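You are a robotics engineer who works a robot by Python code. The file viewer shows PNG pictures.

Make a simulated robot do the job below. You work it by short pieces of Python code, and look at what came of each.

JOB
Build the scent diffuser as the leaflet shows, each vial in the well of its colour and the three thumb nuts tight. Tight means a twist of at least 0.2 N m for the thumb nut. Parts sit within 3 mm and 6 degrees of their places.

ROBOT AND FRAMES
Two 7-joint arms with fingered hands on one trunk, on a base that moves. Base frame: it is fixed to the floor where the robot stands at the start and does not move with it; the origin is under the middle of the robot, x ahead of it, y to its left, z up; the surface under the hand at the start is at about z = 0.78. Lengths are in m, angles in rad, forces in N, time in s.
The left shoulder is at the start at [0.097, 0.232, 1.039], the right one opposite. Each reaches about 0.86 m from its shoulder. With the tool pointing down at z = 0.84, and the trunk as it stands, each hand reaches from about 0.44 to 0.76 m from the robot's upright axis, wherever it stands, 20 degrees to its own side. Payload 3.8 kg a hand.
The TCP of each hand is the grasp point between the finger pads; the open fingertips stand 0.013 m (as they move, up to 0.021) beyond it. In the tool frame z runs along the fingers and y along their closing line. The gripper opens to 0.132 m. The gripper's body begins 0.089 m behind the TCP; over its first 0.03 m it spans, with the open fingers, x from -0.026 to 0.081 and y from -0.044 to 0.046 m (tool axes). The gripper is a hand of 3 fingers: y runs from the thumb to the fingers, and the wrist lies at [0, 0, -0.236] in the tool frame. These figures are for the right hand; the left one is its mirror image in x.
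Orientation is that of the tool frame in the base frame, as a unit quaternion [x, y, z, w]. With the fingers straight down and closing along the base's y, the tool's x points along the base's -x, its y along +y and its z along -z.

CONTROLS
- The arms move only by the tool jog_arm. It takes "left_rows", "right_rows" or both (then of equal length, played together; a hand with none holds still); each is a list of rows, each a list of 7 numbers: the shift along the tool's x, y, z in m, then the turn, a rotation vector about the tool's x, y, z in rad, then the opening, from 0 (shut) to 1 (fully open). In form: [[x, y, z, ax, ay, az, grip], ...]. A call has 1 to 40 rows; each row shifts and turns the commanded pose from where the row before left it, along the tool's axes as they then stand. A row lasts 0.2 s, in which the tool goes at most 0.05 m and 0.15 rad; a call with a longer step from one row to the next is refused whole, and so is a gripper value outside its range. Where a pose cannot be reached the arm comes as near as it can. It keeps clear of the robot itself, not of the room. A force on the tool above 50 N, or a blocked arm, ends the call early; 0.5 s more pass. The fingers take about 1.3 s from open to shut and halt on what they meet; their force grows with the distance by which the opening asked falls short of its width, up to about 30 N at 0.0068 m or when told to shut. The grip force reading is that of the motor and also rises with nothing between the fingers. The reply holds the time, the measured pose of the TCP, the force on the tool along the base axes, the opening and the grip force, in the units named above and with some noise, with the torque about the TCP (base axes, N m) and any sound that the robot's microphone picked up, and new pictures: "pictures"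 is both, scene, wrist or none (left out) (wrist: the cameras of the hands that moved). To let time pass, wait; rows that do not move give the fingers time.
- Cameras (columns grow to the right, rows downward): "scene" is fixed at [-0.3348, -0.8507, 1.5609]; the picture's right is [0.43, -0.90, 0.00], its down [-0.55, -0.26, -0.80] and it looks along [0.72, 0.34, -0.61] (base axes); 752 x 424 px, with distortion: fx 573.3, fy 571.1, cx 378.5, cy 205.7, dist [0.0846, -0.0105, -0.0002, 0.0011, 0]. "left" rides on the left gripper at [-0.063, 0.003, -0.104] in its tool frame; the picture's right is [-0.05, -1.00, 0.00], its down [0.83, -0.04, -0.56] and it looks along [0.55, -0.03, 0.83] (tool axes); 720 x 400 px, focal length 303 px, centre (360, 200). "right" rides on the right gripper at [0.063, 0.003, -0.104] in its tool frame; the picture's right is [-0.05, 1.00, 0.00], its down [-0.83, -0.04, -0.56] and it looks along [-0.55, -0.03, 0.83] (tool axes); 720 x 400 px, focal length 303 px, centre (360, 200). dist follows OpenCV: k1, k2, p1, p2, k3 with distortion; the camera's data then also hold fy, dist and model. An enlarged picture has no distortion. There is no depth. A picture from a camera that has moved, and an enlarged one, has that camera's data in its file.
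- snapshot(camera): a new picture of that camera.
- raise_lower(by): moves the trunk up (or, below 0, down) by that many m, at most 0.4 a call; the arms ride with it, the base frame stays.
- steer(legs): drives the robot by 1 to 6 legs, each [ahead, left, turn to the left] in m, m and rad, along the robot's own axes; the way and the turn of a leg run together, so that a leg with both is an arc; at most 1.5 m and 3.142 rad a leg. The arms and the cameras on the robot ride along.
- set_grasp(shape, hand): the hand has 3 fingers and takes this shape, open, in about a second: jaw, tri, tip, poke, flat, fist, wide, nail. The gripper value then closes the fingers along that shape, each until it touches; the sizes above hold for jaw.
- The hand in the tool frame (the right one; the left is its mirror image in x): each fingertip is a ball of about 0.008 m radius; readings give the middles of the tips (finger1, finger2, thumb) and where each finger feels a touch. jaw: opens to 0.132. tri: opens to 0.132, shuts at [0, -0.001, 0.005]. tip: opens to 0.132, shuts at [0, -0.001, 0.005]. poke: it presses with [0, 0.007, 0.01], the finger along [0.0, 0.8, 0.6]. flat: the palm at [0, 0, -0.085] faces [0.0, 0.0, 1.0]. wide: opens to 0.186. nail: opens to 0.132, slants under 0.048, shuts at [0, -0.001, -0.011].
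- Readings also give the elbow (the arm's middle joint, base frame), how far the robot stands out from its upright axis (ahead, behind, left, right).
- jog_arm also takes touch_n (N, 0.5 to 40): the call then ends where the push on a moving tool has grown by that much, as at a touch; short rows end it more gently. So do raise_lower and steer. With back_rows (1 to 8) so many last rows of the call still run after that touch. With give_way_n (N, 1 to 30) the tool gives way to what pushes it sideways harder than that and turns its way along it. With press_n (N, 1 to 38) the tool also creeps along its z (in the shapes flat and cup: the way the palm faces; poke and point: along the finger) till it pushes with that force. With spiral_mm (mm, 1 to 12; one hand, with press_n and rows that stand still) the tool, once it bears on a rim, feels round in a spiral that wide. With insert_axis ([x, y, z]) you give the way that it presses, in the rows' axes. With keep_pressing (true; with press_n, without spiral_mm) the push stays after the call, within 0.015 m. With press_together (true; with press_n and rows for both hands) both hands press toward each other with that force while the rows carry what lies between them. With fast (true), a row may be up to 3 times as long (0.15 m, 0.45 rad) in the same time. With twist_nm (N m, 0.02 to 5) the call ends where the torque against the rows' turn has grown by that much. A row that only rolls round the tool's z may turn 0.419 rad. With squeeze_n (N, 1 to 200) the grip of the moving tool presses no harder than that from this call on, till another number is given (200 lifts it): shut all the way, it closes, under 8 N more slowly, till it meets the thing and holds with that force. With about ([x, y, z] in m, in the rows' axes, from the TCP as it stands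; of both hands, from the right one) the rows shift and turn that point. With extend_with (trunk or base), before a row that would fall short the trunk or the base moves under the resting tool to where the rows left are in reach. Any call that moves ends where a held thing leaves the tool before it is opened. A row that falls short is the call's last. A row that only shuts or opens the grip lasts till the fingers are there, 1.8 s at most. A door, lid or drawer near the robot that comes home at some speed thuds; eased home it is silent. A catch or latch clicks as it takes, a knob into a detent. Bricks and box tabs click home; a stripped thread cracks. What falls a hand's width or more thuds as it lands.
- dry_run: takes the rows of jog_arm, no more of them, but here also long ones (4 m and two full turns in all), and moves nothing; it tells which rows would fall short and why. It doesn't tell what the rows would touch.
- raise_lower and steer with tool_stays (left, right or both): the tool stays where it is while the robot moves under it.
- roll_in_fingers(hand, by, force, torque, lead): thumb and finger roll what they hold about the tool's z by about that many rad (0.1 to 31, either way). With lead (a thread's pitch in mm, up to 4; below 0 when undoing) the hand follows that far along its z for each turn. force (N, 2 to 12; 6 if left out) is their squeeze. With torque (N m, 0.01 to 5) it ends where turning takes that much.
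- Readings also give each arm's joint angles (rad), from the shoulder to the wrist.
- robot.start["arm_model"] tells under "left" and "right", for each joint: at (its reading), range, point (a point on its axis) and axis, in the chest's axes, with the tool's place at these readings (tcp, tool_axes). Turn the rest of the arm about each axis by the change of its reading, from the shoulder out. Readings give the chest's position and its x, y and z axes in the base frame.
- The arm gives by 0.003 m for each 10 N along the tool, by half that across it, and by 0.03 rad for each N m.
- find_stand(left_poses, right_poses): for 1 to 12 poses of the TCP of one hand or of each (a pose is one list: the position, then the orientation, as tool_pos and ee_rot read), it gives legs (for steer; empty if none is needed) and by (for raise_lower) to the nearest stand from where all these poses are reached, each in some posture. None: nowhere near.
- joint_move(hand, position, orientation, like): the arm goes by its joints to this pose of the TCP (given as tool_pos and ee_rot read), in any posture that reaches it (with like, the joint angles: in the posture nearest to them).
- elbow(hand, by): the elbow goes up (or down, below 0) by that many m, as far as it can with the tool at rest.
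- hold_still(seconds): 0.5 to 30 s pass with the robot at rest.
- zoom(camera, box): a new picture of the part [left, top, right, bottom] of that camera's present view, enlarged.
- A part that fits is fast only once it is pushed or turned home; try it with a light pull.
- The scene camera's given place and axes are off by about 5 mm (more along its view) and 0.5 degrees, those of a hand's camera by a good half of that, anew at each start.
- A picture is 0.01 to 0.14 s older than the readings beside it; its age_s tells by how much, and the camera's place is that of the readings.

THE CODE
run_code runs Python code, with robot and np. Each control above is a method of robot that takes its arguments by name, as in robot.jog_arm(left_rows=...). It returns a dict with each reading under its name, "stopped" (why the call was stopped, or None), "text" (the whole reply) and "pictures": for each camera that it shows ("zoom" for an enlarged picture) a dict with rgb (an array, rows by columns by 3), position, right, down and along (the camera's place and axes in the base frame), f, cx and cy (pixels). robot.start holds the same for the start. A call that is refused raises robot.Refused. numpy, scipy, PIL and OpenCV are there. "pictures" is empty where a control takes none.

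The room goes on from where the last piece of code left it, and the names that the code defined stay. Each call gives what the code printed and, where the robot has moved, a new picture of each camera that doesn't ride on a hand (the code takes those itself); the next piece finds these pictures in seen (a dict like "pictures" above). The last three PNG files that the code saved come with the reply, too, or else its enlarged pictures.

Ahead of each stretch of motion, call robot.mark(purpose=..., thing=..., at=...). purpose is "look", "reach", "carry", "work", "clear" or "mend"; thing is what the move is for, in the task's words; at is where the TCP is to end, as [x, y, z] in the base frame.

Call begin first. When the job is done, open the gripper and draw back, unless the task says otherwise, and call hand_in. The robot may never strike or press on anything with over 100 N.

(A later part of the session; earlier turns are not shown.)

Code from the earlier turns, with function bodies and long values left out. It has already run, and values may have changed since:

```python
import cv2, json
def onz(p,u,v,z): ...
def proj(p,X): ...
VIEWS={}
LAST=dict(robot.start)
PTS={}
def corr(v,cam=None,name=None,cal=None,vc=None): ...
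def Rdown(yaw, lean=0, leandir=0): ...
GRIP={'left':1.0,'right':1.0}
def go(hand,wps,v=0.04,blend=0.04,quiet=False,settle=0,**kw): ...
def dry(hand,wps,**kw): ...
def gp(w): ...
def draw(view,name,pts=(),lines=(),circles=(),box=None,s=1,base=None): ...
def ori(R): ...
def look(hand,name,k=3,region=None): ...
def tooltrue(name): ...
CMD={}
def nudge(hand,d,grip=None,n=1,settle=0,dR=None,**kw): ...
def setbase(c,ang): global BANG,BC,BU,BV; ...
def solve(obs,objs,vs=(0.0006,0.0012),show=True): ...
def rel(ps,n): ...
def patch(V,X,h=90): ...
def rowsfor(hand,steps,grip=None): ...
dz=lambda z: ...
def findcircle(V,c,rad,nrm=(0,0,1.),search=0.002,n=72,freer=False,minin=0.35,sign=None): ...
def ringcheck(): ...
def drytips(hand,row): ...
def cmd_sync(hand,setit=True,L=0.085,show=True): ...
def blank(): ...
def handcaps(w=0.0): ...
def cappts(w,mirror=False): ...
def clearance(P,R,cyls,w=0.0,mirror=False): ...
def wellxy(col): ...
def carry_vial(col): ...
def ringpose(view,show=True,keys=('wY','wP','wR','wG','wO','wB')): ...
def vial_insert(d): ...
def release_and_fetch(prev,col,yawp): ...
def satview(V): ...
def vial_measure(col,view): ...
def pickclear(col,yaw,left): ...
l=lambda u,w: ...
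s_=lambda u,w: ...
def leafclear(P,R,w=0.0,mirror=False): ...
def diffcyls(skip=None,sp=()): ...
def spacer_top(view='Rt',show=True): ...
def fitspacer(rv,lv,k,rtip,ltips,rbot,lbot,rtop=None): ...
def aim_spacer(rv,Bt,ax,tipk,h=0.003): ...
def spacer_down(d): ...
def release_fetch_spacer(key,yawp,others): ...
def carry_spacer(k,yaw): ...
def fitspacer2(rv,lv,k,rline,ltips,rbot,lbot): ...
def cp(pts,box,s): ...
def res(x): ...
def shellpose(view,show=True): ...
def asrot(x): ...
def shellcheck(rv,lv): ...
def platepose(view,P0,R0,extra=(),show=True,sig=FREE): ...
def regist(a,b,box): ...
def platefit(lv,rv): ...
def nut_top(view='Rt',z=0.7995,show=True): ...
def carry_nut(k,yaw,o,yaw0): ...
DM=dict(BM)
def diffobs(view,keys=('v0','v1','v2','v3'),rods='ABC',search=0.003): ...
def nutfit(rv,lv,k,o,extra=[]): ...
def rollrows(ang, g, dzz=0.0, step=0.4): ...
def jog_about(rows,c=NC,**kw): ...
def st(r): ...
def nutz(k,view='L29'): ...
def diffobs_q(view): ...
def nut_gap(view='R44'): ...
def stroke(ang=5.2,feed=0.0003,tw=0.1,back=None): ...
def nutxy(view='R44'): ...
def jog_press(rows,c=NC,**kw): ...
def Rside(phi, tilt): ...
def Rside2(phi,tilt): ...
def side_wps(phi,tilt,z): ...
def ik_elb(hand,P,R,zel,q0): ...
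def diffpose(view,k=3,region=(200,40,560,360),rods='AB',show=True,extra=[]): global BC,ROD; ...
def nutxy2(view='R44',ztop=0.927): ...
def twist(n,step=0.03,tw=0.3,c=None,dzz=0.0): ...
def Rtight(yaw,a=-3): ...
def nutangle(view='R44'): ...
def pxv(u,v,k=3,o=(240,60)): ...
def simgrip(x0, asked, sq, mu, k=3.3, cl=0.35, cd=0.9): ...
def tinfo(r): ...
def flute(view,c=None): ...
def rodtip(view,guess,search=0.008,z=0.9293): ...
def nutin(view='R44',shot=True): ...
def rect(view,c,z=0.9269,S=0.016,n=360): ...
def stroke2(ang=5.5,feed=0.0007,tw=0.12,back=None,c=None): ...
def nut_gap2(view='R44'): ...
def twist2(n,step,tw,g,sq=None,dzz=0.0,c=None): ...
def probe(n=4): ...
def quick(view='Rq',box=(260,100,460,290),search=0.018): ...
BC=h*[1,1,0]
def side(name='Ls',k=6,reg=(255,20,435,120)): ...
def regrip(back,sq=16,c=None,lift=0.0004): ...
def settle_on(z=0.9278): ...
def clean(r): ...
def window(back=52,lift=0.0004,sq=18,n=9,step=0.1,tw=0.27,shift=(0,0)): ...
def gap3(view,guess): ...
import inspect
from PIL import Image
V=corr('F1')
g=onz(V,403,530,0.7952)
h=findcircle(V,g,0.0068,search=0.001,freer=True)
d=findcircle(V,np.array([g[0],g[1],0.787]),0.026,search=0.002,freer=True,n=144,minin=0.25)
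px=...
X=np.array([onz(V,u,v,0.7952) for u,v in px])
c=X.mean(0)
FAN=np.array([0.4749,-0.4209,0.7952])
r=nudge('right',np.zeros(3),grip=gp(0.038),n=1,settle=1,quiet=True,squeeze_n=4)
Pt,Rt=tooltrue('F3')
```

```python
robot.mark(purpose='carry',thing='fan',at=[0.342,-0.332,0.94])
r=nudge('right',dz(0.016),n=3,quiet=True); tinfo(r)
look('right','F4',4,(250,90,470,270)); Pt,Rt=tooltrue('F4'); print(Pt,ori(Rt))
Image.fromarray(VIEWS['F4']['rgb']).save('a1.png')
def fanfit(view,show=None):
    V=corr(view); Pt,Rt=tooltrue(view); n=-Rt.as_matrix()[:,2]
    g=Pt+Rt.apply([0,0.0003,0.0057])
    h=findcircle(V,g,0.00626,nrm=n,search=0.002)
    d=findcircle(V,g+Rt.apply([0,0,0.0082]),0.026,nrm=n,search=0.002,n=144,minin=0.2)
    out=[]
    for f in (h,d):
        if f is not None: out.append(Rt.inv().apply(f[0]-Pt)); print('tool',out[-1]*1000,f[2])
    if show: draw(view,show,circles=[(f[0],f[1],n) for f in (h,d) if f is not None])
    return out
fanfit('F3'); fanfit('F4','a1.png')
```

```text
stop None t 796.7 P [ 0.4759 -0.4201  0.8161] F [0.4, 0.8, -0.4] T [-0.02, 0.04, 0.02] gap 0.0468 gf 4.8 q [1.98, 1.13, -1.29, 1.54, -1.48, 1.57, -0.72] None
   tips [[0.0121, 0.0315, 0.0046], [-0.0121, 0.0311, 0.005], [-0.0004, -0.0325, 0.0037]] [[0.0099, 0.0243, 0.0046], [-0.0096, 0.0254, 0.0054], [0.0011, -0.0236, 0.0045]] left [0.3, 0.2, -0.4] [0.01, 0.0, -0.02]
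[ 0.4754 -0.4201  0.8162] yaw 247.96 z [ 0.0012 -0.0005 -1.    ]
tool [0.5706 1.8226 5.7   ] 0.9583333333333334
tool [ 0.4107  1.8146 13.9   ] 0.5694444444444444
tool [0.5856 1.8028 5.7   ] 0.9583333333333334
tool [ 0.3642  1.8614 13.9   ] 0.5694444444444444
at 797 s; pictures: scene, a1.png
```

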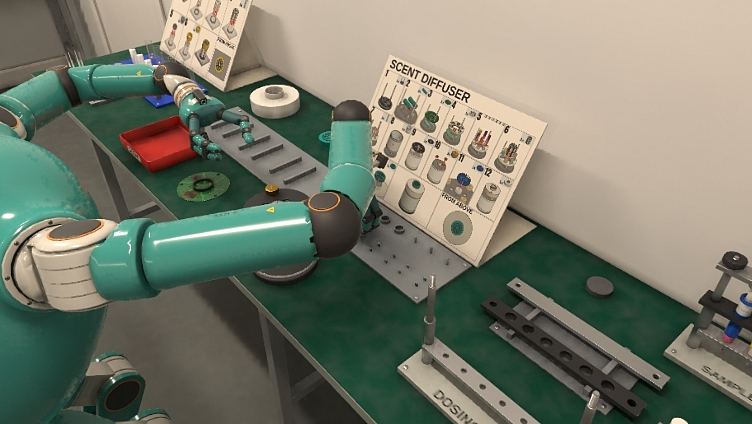

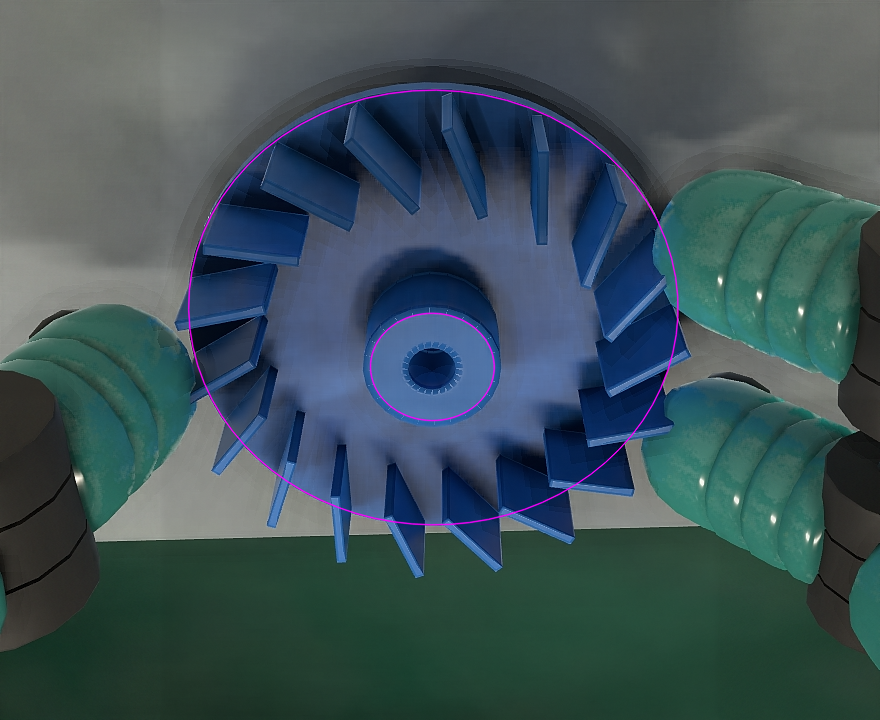

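```python
FOFF=np.array([0.0005,0.0018,0.0154])
Rf=Rdown(248); print(BC,BANG)
T=np.array([BC[0],BC[1],0.939])-Rf.apply(FOFF); print(T)
g=GRIP['right']
wps=[(np.array([0.470,-0.417,0.945]),Rf,g),(np.array([0.425,-0.387,0.966]),Rf,g),(T,Rf,g)]
print(dry('right',wps,v=0.035,blend=0.04))
r=go('right',wps,v=0.035,blend=0.04,quiet=True,settle=1); tinfo(r)
look('right','F5',3,(160,20,560,380)); Pt,Rt=tooltrue('F5'); print(Pt,ori(Rt))
Image.fromarray(VIEWS['F5']['rgb']).save('a1.png')
Image.fromarray(side('L5')).save('a2.png')
```

```text
[ 0.3417 -0.3313  0.    ] 44.29309750877339
[ 0.3419 -0.3295  0.9544]
10 every row is in reach
right fingertips at the last pose, as now bent (base frame): [[0.342, -0.364, 0.949], [0.32, -0.354, 0.949], [0.354, -0.3, 0.95]]
None
stop None t 799.1 P [ 0.3412 -0.3282  0.9527] F [-0.3, 0.0, -0.7] T [0.01, 0.02, 0.03] gap 0.0467 gf 4.3 q [2.21, 1.33, -1.13, 2.08, -1.16, 1.75, -0.27] None
   tips [[0.0121, 0.0315, 0.0046], [-0.0121, 0.0311, 0.005], [0.0002, -0.0308, 0.0035]] [[0.0101, 0.0252, 0.0051], [-0.01, 0.0242, 0.005], [0.0011, -0.0238, 0.0037]] left [0.2, 0.0, 0.1] [0.01, 0.01, 0.01]
[ 0.3412 -0.3283  0.9529] yaw 247.78 z [ 0.0015 -0.0003 -1.    ]
at 799 s; pictures: scene, a1.png, a2.png
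```

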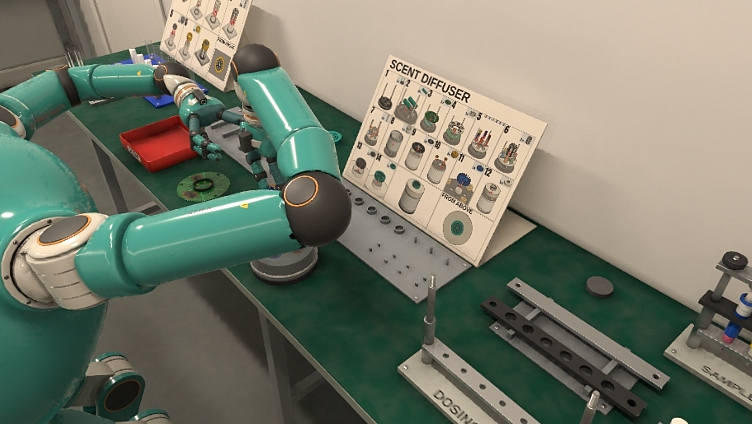

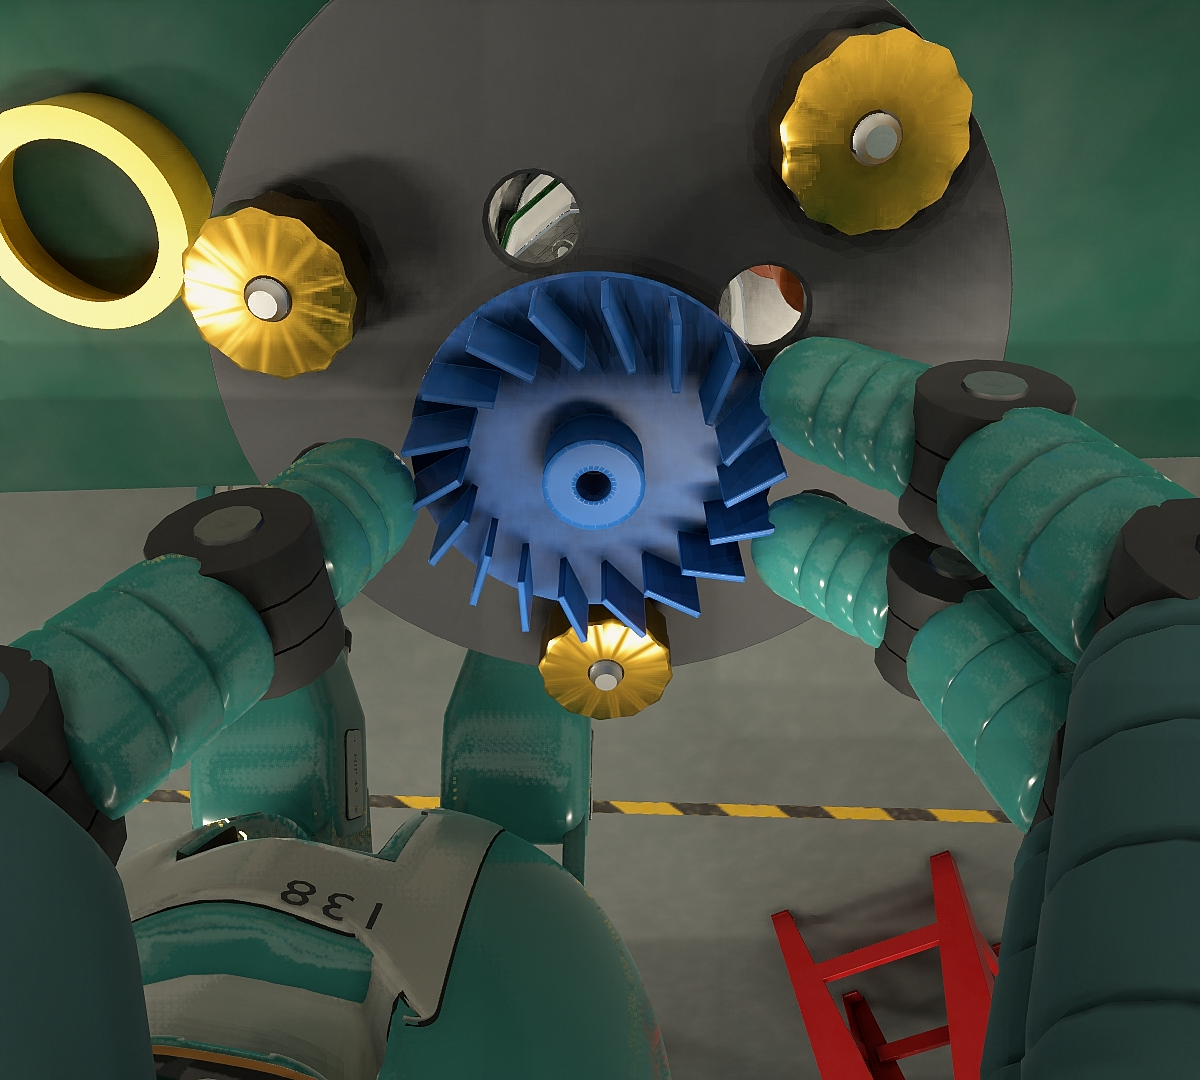

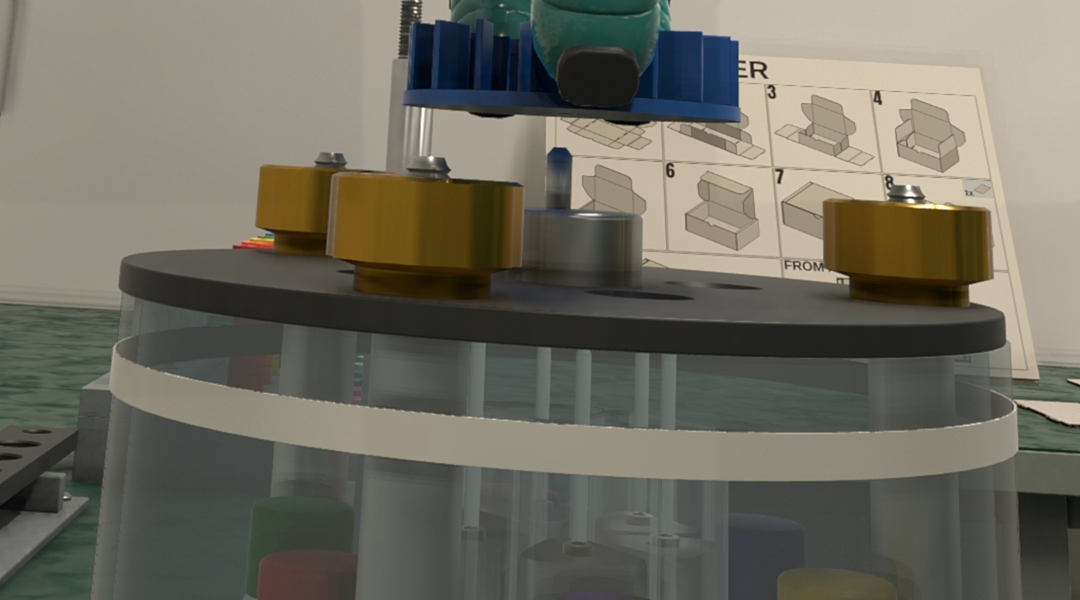

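```python
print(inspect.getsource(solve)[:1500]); print(DM)
V=corr('F5'); Pt,Rt=tooltrue('F5')
o=fanfit('F5')
tips={}
for k,(u,v) in dict(A=(606,681),B=(263,303),C=(880,140)).items():
    g=onz(V,u,v,0.9293); f=findcircle(V,g,0.0019,search=0.0007,freer=True); tips[k]=f[0]; print(k,g,f)
print('centroid',np.mean(list(tips.values()),0))
for z in (0.912,0.913,0.914):
    print(z,findcircle(V,BC+dz(z),0.065,search=0.003,n=144,minin=0.25,freer=True))
fc=Pt+Rt.apply([*( (o[0][:2]+o[1][:2])/2),0.0154]); print('fan bottom centre',fc)
X=np.array([tips[k][:2] for k in 'ABC']); Aq=np.c_[2*X,np.ones(3)]; s=np.linalg.solve(Aq,(X**2).sum(1)); print('circum',s[:2],np.sqrt(s[2]+s[0]**2+s[1]**2))
blank()
```

```text
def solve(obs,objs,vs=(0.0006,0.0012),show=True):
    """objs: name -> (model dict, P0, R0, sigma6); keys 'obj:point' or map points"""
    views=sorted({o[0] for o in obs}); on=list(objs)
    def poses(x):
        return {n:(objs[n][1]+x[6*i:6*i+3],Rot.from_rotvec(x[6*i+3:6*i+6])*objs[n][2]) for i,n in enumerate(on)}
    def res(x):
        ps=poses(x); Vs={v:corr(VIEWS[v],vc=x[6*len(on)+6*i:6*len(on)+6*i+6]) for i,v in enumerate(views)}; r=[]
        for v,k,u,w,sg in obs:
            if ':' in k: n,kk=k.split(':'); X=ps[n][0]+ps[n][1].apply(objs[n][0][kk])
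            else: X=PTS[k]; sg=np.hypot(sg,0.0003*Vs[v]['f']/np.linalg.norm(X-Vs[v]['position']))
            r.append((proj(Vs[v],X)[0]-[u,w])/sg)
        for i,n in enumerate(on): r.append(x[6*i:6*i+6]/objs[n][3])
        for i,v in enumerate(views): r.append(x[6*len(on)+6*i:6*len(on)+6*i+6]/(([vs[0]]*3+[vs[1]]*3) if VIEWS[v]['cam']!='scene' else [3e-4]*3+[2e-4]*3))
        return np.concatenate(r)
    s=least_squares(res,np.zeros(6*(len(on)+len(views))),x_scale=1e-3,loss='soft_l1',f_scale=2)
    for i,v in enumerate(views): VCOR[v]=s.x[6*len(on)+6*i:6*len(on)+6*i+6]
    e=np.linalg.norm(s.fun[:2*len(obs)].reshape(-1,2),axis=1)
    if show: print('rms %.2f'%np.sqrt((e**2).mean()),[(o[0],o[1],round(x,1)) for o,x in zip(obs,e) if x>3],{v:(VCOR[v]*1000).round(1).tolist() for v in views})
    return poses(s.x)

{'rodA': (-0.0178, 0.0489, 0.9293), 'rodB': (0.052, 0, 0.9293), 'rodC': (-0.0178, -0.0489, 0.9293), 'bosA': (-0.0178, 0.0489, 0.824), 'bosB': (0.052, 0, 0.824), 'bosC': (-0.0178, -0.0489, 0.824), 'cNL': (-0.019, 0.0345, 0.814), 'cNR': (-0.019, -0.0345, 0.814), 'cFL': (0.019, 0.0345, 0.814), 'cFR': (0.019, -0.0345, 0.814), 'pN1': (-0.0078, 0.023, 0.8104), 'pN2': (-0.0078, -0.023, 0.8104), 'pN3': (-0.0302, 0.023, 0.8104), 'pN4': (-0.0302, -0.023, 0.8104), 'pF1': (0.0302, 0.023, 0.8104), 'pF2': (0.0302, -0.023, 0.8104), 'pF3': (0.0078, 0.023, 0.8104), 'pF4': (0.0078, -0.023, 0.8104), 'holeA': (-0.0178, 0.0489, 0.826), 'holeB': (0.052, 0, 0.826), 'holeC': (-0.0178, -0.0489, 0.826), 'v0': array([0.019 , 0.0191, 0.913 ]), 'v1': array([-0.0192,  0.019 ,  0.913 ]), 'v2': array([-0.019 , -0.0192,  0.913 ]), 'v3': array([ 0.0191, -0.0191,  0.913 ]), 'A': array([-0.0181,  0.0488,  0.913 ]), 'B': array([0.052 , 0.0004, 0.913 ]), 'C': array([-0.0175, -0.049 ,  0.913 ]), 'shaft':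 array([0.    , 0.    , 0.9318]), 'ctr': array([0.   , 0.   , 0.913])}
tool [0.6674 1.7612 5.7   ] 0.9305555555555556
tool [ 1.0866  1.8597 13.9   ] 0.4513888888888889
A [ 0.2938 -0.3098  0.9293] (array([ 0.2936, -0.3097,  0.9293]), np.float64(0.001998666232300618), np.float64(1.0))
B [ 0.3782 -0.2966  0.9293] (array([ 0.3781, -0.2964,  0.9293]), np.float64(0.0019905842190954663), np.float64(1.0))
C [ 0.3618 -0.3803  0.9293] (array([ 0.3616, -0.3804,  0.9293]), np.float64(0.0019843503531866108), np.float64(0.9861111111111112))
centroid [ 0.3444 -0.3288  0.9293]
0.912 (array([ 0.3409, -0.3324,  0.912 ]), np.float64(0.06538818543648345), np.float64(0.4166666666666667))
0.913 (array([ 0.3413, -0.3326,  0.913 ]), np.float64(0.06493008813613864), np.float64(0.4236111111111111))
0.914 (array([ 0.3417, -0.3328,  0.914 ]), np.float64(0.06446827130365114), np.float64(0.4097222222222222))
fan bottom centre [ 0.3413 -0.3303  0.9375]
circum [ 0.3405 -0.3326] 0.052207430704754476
at 799 s; pictures: z0.png
```

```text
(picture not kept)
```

```python
im=side('L5',6,(310,55,400,120))
im2=cv2.resize(im,None,fx=2.5,fy=2.5,interpolation=cv2.INTER_CUBIC); Image.fromarray(im2).save('a1.png'); print(im.shape)
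VL=corr('L5'); H_,W_=im.shape[:2]
def lpx(X): 
    u,v=proj(VL,X)[0]; return ((W_-1-u+0.5)*2.5-0.5,(H_-1-v+0.5)*2.5-0.5)
for k in 'ABC': print(k,lpx(tips[k]))
print('shaft',lpx(np.array([0.341,-0.3326,0.9318])),'fan',lpx(fc))
print(VL['position'])
```

```text
(390, 540, 3)
A (np.float64(1738.553714800714), np.float64(490.8768974182517))
B (np.float64(539.0895634336568), np.float64(430.9303458162905))
C (np.float64(296.0565343152566), np.float64(410.1970329703151))
shaft (np.float64(872.4696509653586), np.float64(400.89740925474683)) fan (np.float64(886.8450465888166), np.float64(303.4185584732033))
[ 0.4735 -0.0655  0.9308]
at 799 s; pictures: a1.png
```

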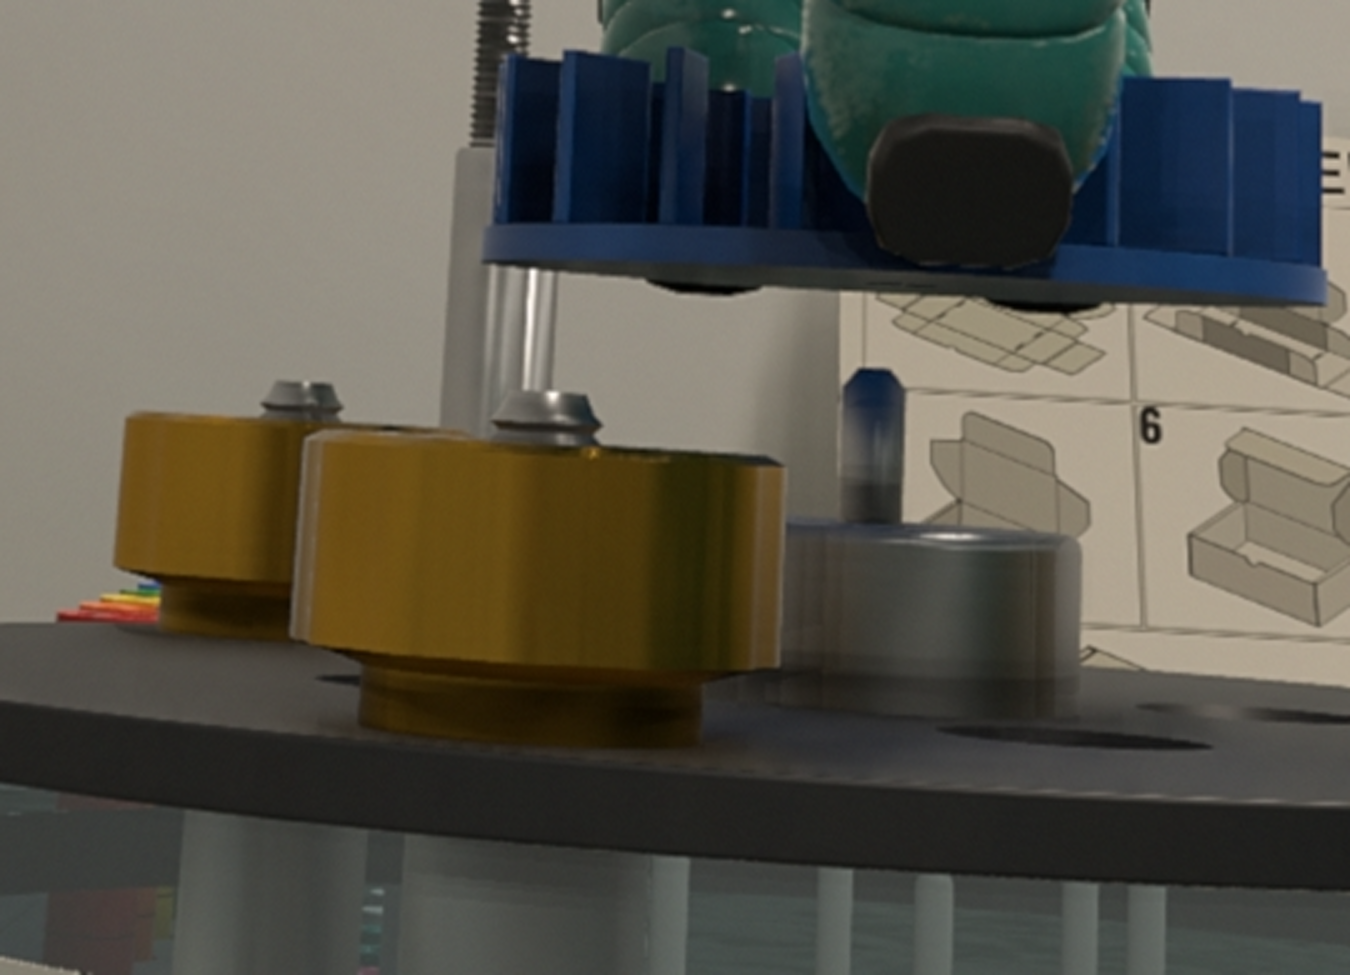

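```python
SHAFT=np.array([0.341,-0.3326,0.9318])
robot.mark(purpose='carry',thing='fan',at=[0.3418,-0.3311,0.939])
tgt=np.array([0.3420,-0.3316,0.9508])
r=nudge('right',tgt-CMD['right'][0],n=2,settle=1,quiet=True); tinfo(r)
def fancheck(n):
    look('right',n,3,(160,20,560,300)); Pt,Rt=tooltrue(n); print(Pt,ori(Rt)); V=corr(n)
    o=fanfit(n); tp={}
    for k in 'ABC':
        f=findcircle(V,tips[k],0.002,search=0.002)
        if f is not None: tp[k]=f[0]
    sh=np.mean([tp[k]-tips[k] for k in tp],0)+SHAFT
    fc=Pt+Rt.apply([*o[0][:2],0.0154]); d=fc-sh; print(list(tp),'fan-shaft',d*1000,'along 63.6: %.2f, along 153.6: %.2f'%(1000*(d[0]*.445+d[1]*.896),1000*(-d[0]*.896+d[1]*.445)))
    Image.fromarray(VIEWS[n]['rgb']).save('a2.png')
    im=side('L6',6,(310,55,400,120)); Image.fromarray(cv2.resize(im,None,fx=2.5,fy=2.5,interpolation=cv2.INTER_CUBIC)).save('a1.png')
fancheck('F6')
```

```text
stop None t 799.8 P [ 0.3415 -0.3304  0.9499] F [-0.5, 0.8, -0.7] T [0.0, 0.01, 0.05] gap 0.0467 gf 3.6 q [2.2, 1.33, -1.13, 2.08, -1.17, 1.75, -0.28] None
   tips [[0.0121, 0.0315, 0.0046], [-0.0121, 0.0311, 0.005], [0.0002, -0.0308, 0.0035]] [[0.0097, 0.025, 0.005], [-0.0102, 0.025, 0.0053], [0.0015, -0.0244, 0.0039]] left [-0.9, -0.2, 0.5] [-0.01, 0.02, 0.05]
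[ 0.3408 -0.3306  0.9502] yaw 247.94 z [-0.0011 -0.0003 -1.    ]
tool [0.6734 1.7582 5.7   ] 0.9027777777777778
tool [ 1.2139  1.7781 13.9   ] 0.4444444444444444
['A', 'B', 'C'] fan-shaft [-0.4544 -0.0296  2.9778] along 63.6: -0.23, along 153.6: 0.39
at 800 s; pictures: scene, a2.png, a1.png
```

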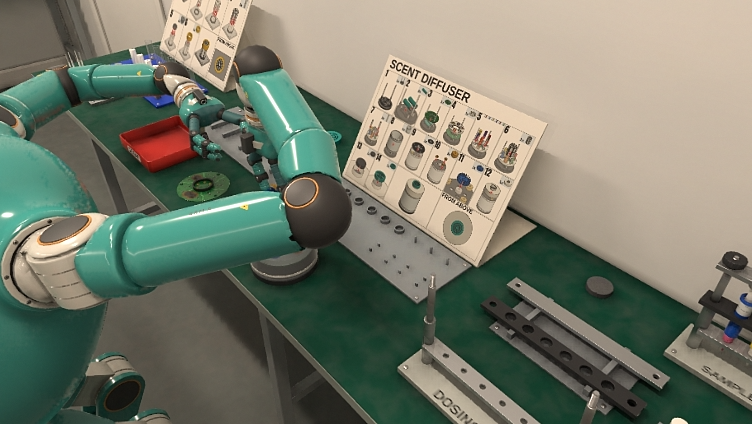

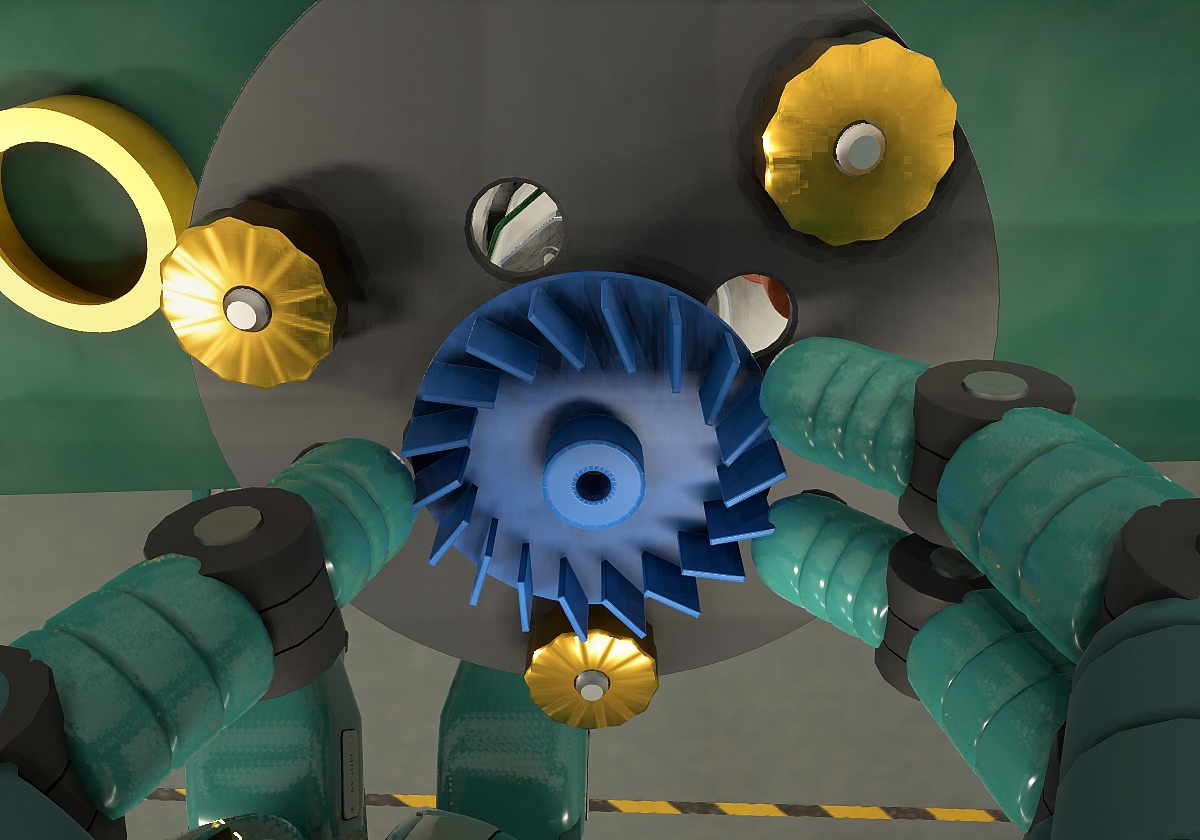

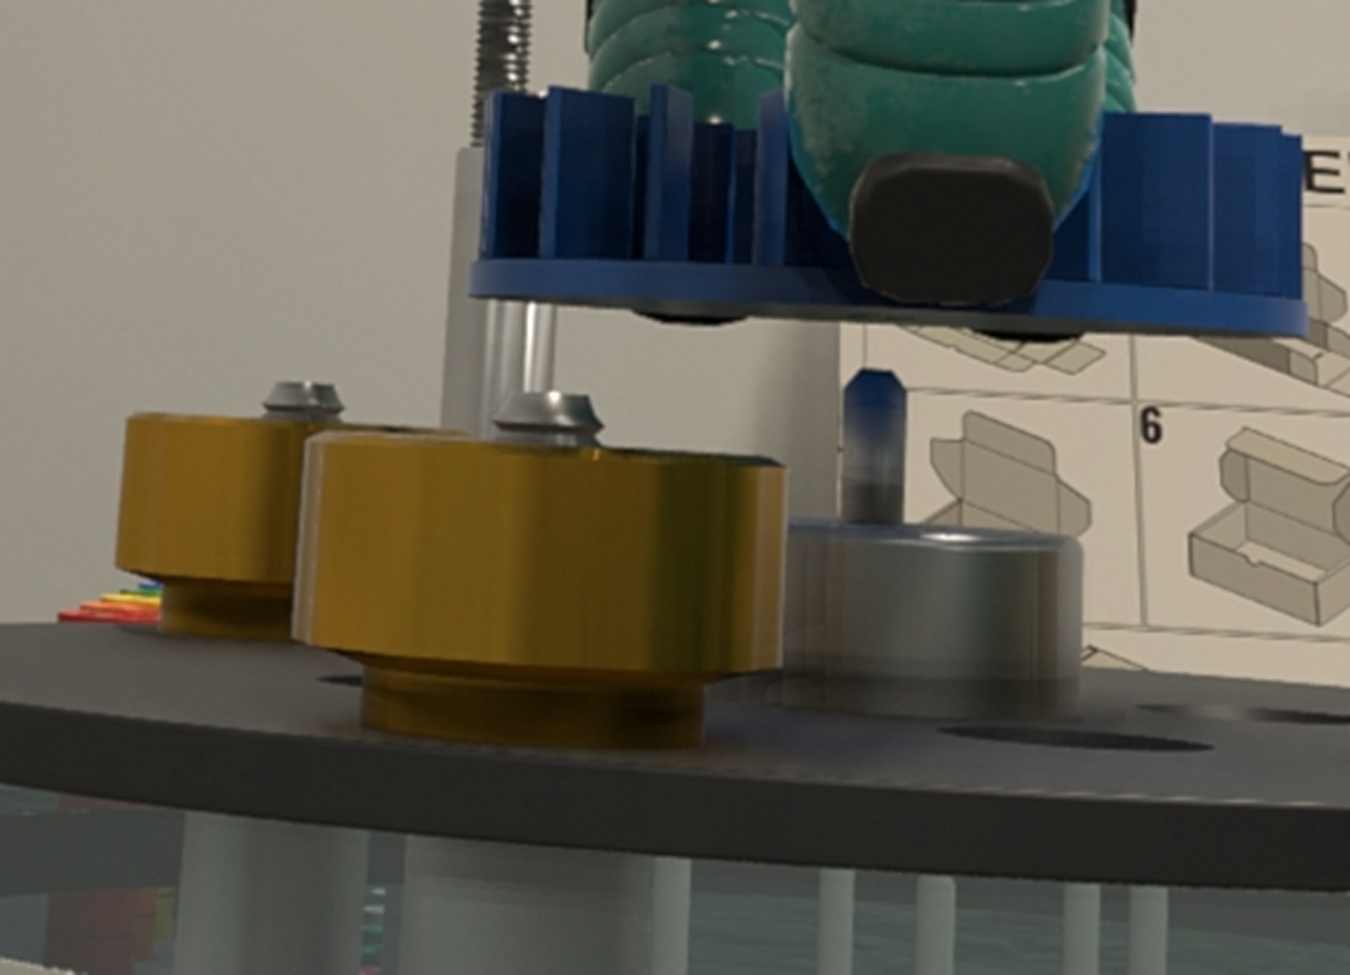

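```python
r=nudge('right',np.array([0.0006,-0.0001,-0.002]),n=1,quiet=True)
r=nudge('right',np.array([0.0002,0,-0.005]),n=4,settle=1,quiet=True,touch_n=3.5); tinfo(r)
fancheck('F7')
```

```text
stop None t 801.6 P [ 0.3436 -0.3318  0.943 ] F [-0.5, 1.9, 0.0] T [0.02, 0.03, -0.01] gap 0.0467 gf 3.8 q [2.19, 1.33, -1.13, 2.08, -1.18, 1.74, -0.28] None
   tips [[0.0121, 0.0315, 0.0046], [-0.0121, 0.0311, 0.005], [0.0008, -0.032, 0.0044]] [[0.0096, 0.0256, 0.0051], [-0.0095, 0.0238, 0.005], [0.0008, -0.0256, 0.0042]] left [0.0, 0.9, 0.2] [-0.02, 0.04, 0.0]
[ 0.3432 -0.3318  0.9443] yaw 247.91 z [-0.0018 -0.     -1.    ]
tool [0.3426 1.6011 5.7   ] 1.0
tool [ 0.8458  1.754  13.9   ] 0.4375
['A', 'B', 'C'] fan-shaft [ 0.8205 -0.283  -2.8974] along 63.6: 0.11, along 153.6: -0.86
at 802 s; pictures: scene, a2.png, a1.png
```

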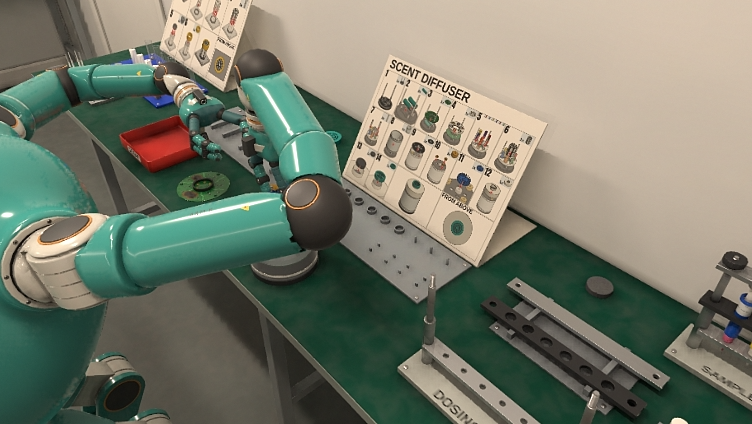

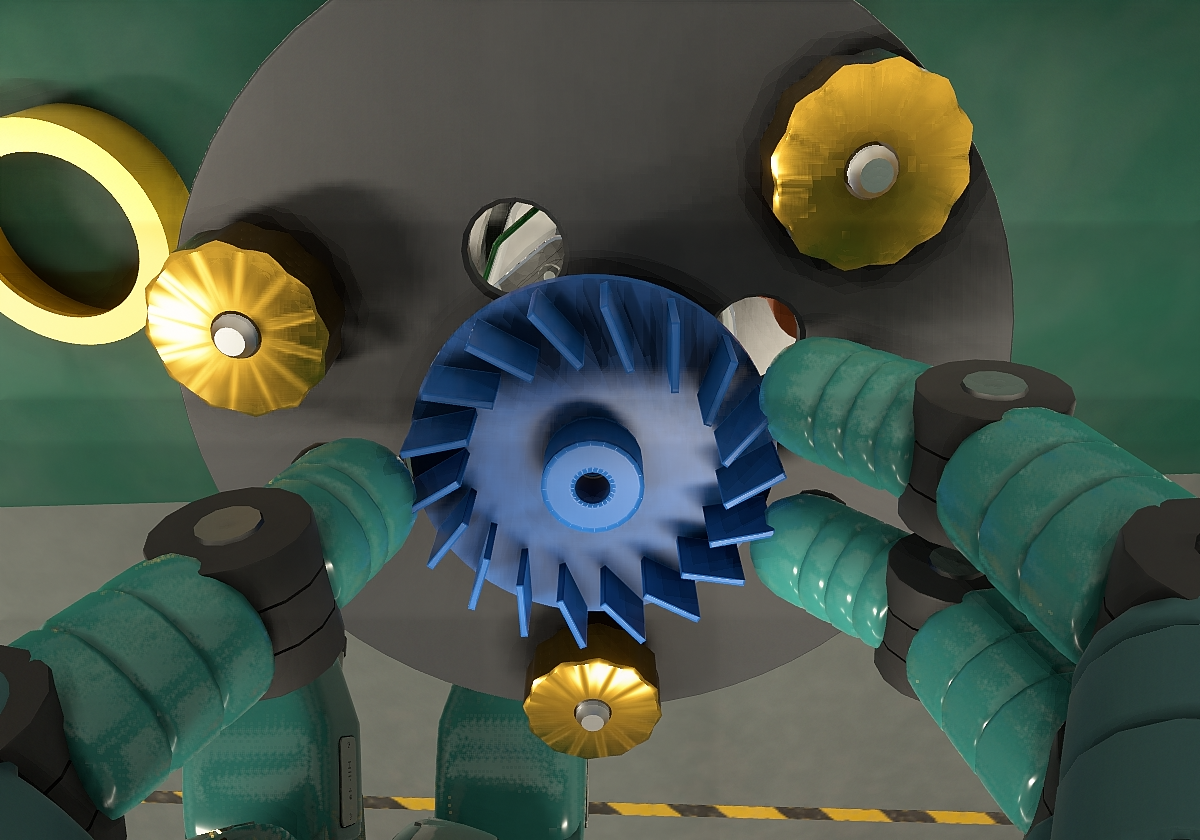

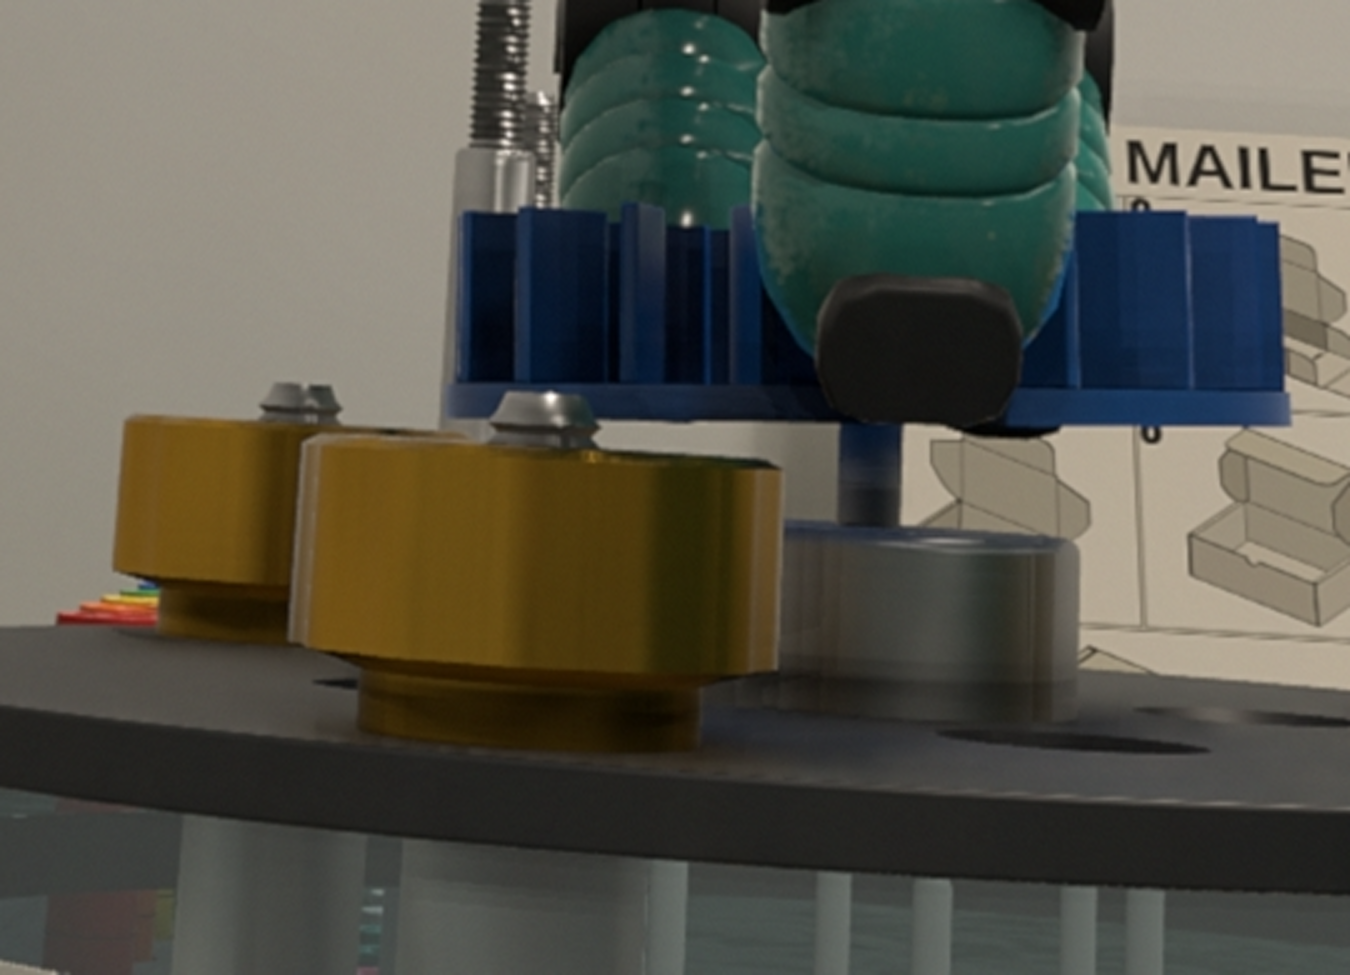

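```python
r=nudge('right',np.array([-0.0009,0.0006,-0.002]),n=1,quiet=True)
r=nudge('right',np.array([0,0,-0.0048]),n=4,settle=1,quiet=True,touch_n=4); tinfo(r)
fancheck('F8')
```

```text
stop None t 803.3 P [ 0.3429 -0.332   0.9379] F [0.3, 0.4, 0.0] T [0.04, 0.02, 0.03] gap 0.0467 gf 3.9 q [2.18, 1.33, -1.14, 2.09, -1.19, 1.73, -0.28] None
   tips [[0.0121, 0.0315, 0.0046], [-0.0121, 0.0311, 0.005], [0.0008, -0.032, 0.0044]] [[0.0103, 0.0252, 0.0055], [-0.0108, 0.0257, 0.0051], [0.0008, -0.0244, 0.004]] left [-0.5, 0.1, -0.4] [0.0, 0.0, -0.02]
[ 0.3427 -0.3318  0.9384] yaw 247.91 z [-0.0008 -0.0003 -1.    ]
tool [0.4935 1.6513 5.7   ] 0.9861111111111112
tool [ 0.8397  1.7331 13.9   ] 0.4513888888888889
['A', 'B', 'C'] fan-shaft [ 0.5923  0.0359 -8.7794] along 63.6: 0.30, along 153.6: -0.51
at 803 s; pictures: scene, a2.png, a1.png
```

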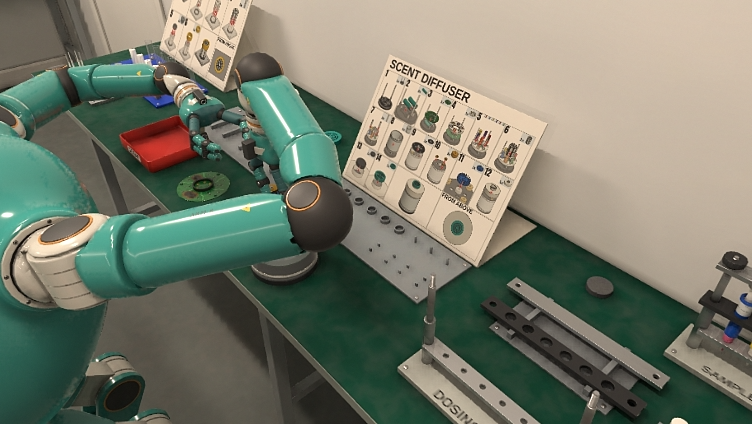

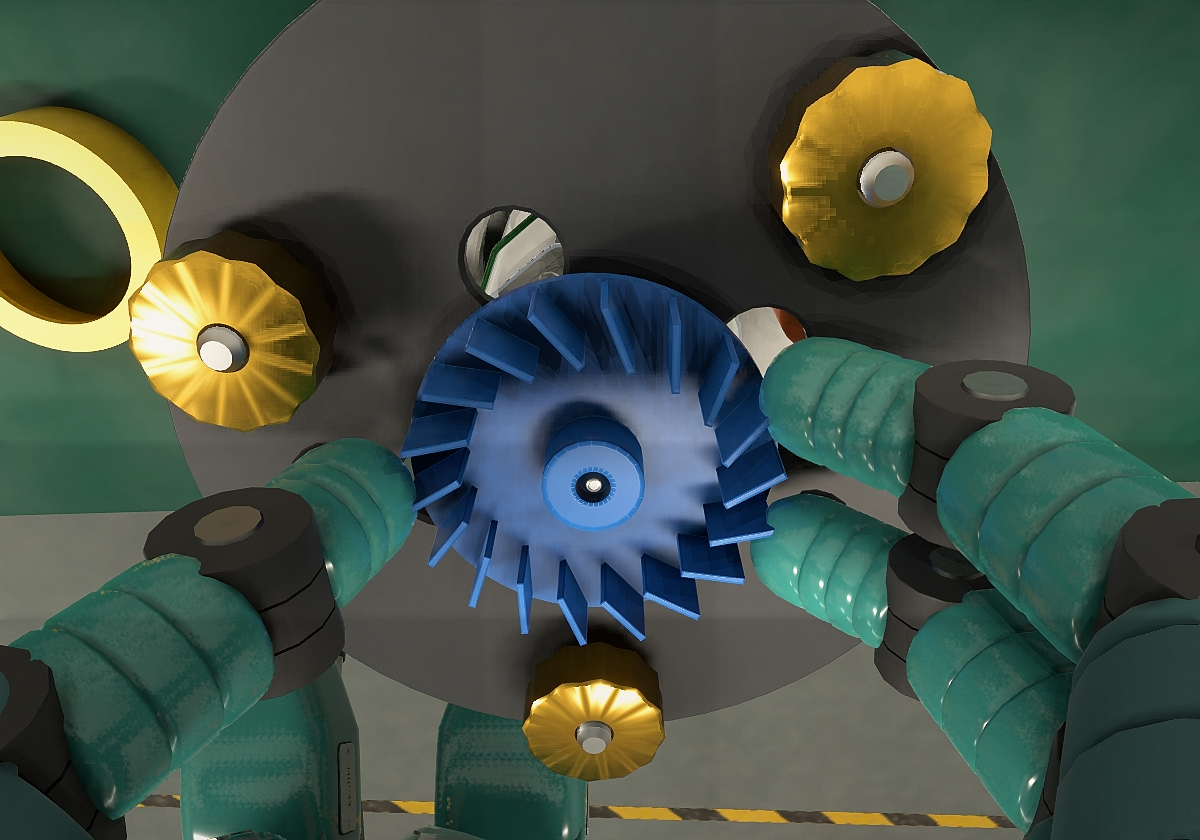

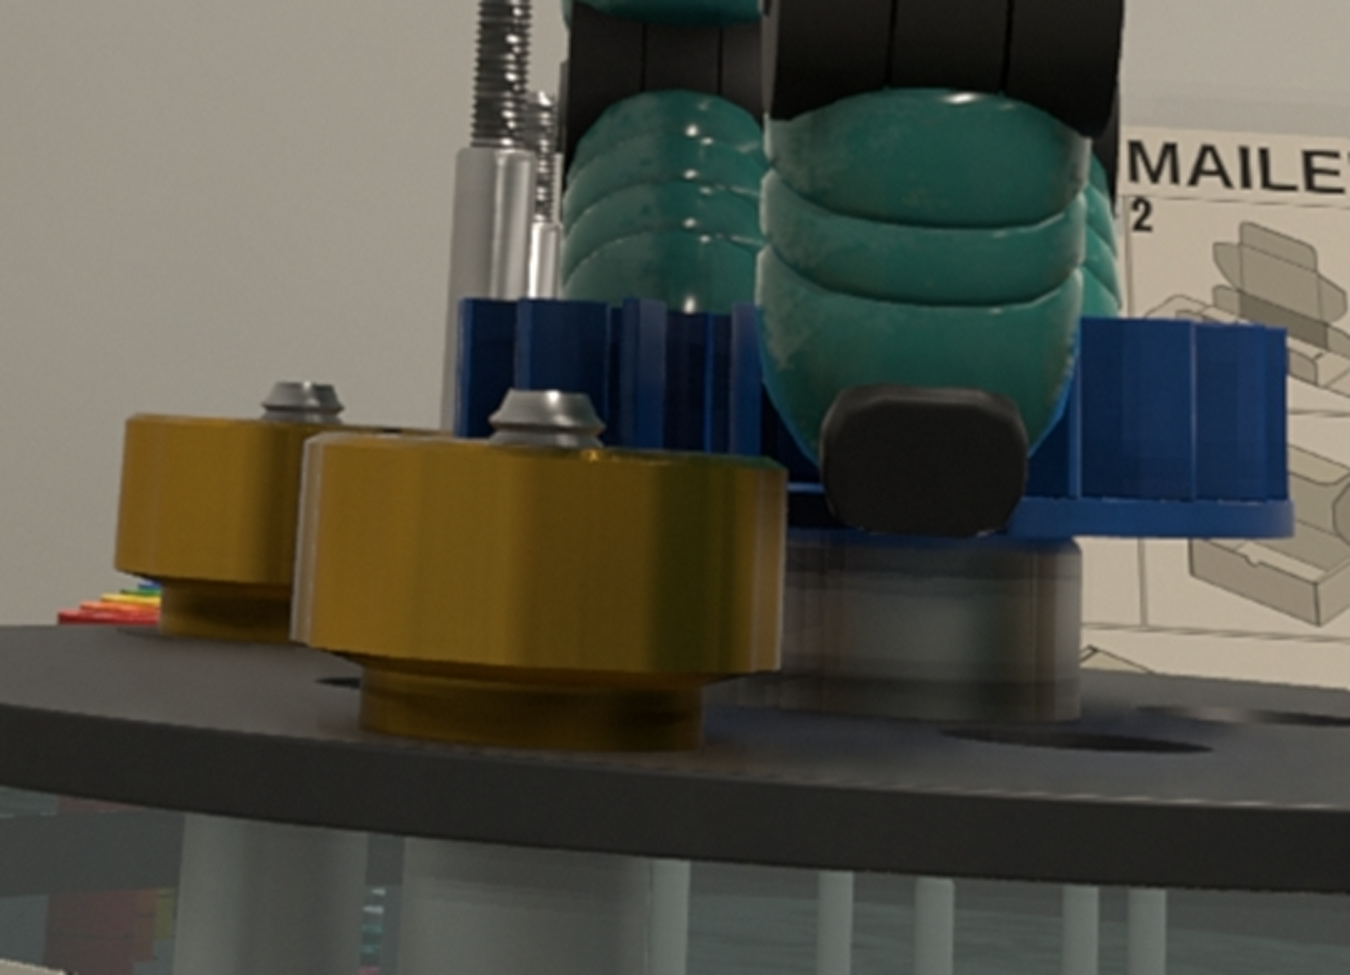

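```python
robot.mark(purpose='work',thing='fan',at=[0.342,-0.332,0.937])
r=nudge('right',np.array([-0.0002,0.0001,-0.0016]),n=2,settle=2,quiet=True,touch_n=4); tinfo(r)
fancheck('F9')
```

```text
stop stopped in row 3 (right hand): the force on the tool changed by as much as was asked; the commanded pose now lies on the row's line, as far along as the tool got t 804.5 P [ 0.3424 -0.3318  0.9378] F [-0.9, -1.0, 1.3] T [0.0, -0.01, 0.01] gap 0.0468 gf 3.6 q [2.18, 1.33, -1.14, 2.09, -1.19, 1.73, -0.28] snap
   tips [[0.0125, 0.0314, 0.005], [-0.0121, 0.0311, 0.005], [0.0, -0.0311, 0.0037]] [[0.0105, 0.0248, 0.0048], [-0.0105, 0.0253, 0.0047], [0.0, -0.0246, 0.004]] left [-0.1, 0.6, 0.7] [0.01, -0.02, 0.03]
[ 0.3422 -0.3316  0.9383] yaw 247.91 z [-0.0007 -0.0004 -1.    ]
tool [0.1836 1.7698 5.7   ] 1.0
tool [ 0.7755  1.7847 13.9   ] 0.4791666666666667
['A', 'B', 'C'] fan-shaft [-0.1588  0.2919 -8.8849] along 63.6: 0.19, along 153.6: 0.27
at 805 s; pictures: scene, a2.png, a1.png
```

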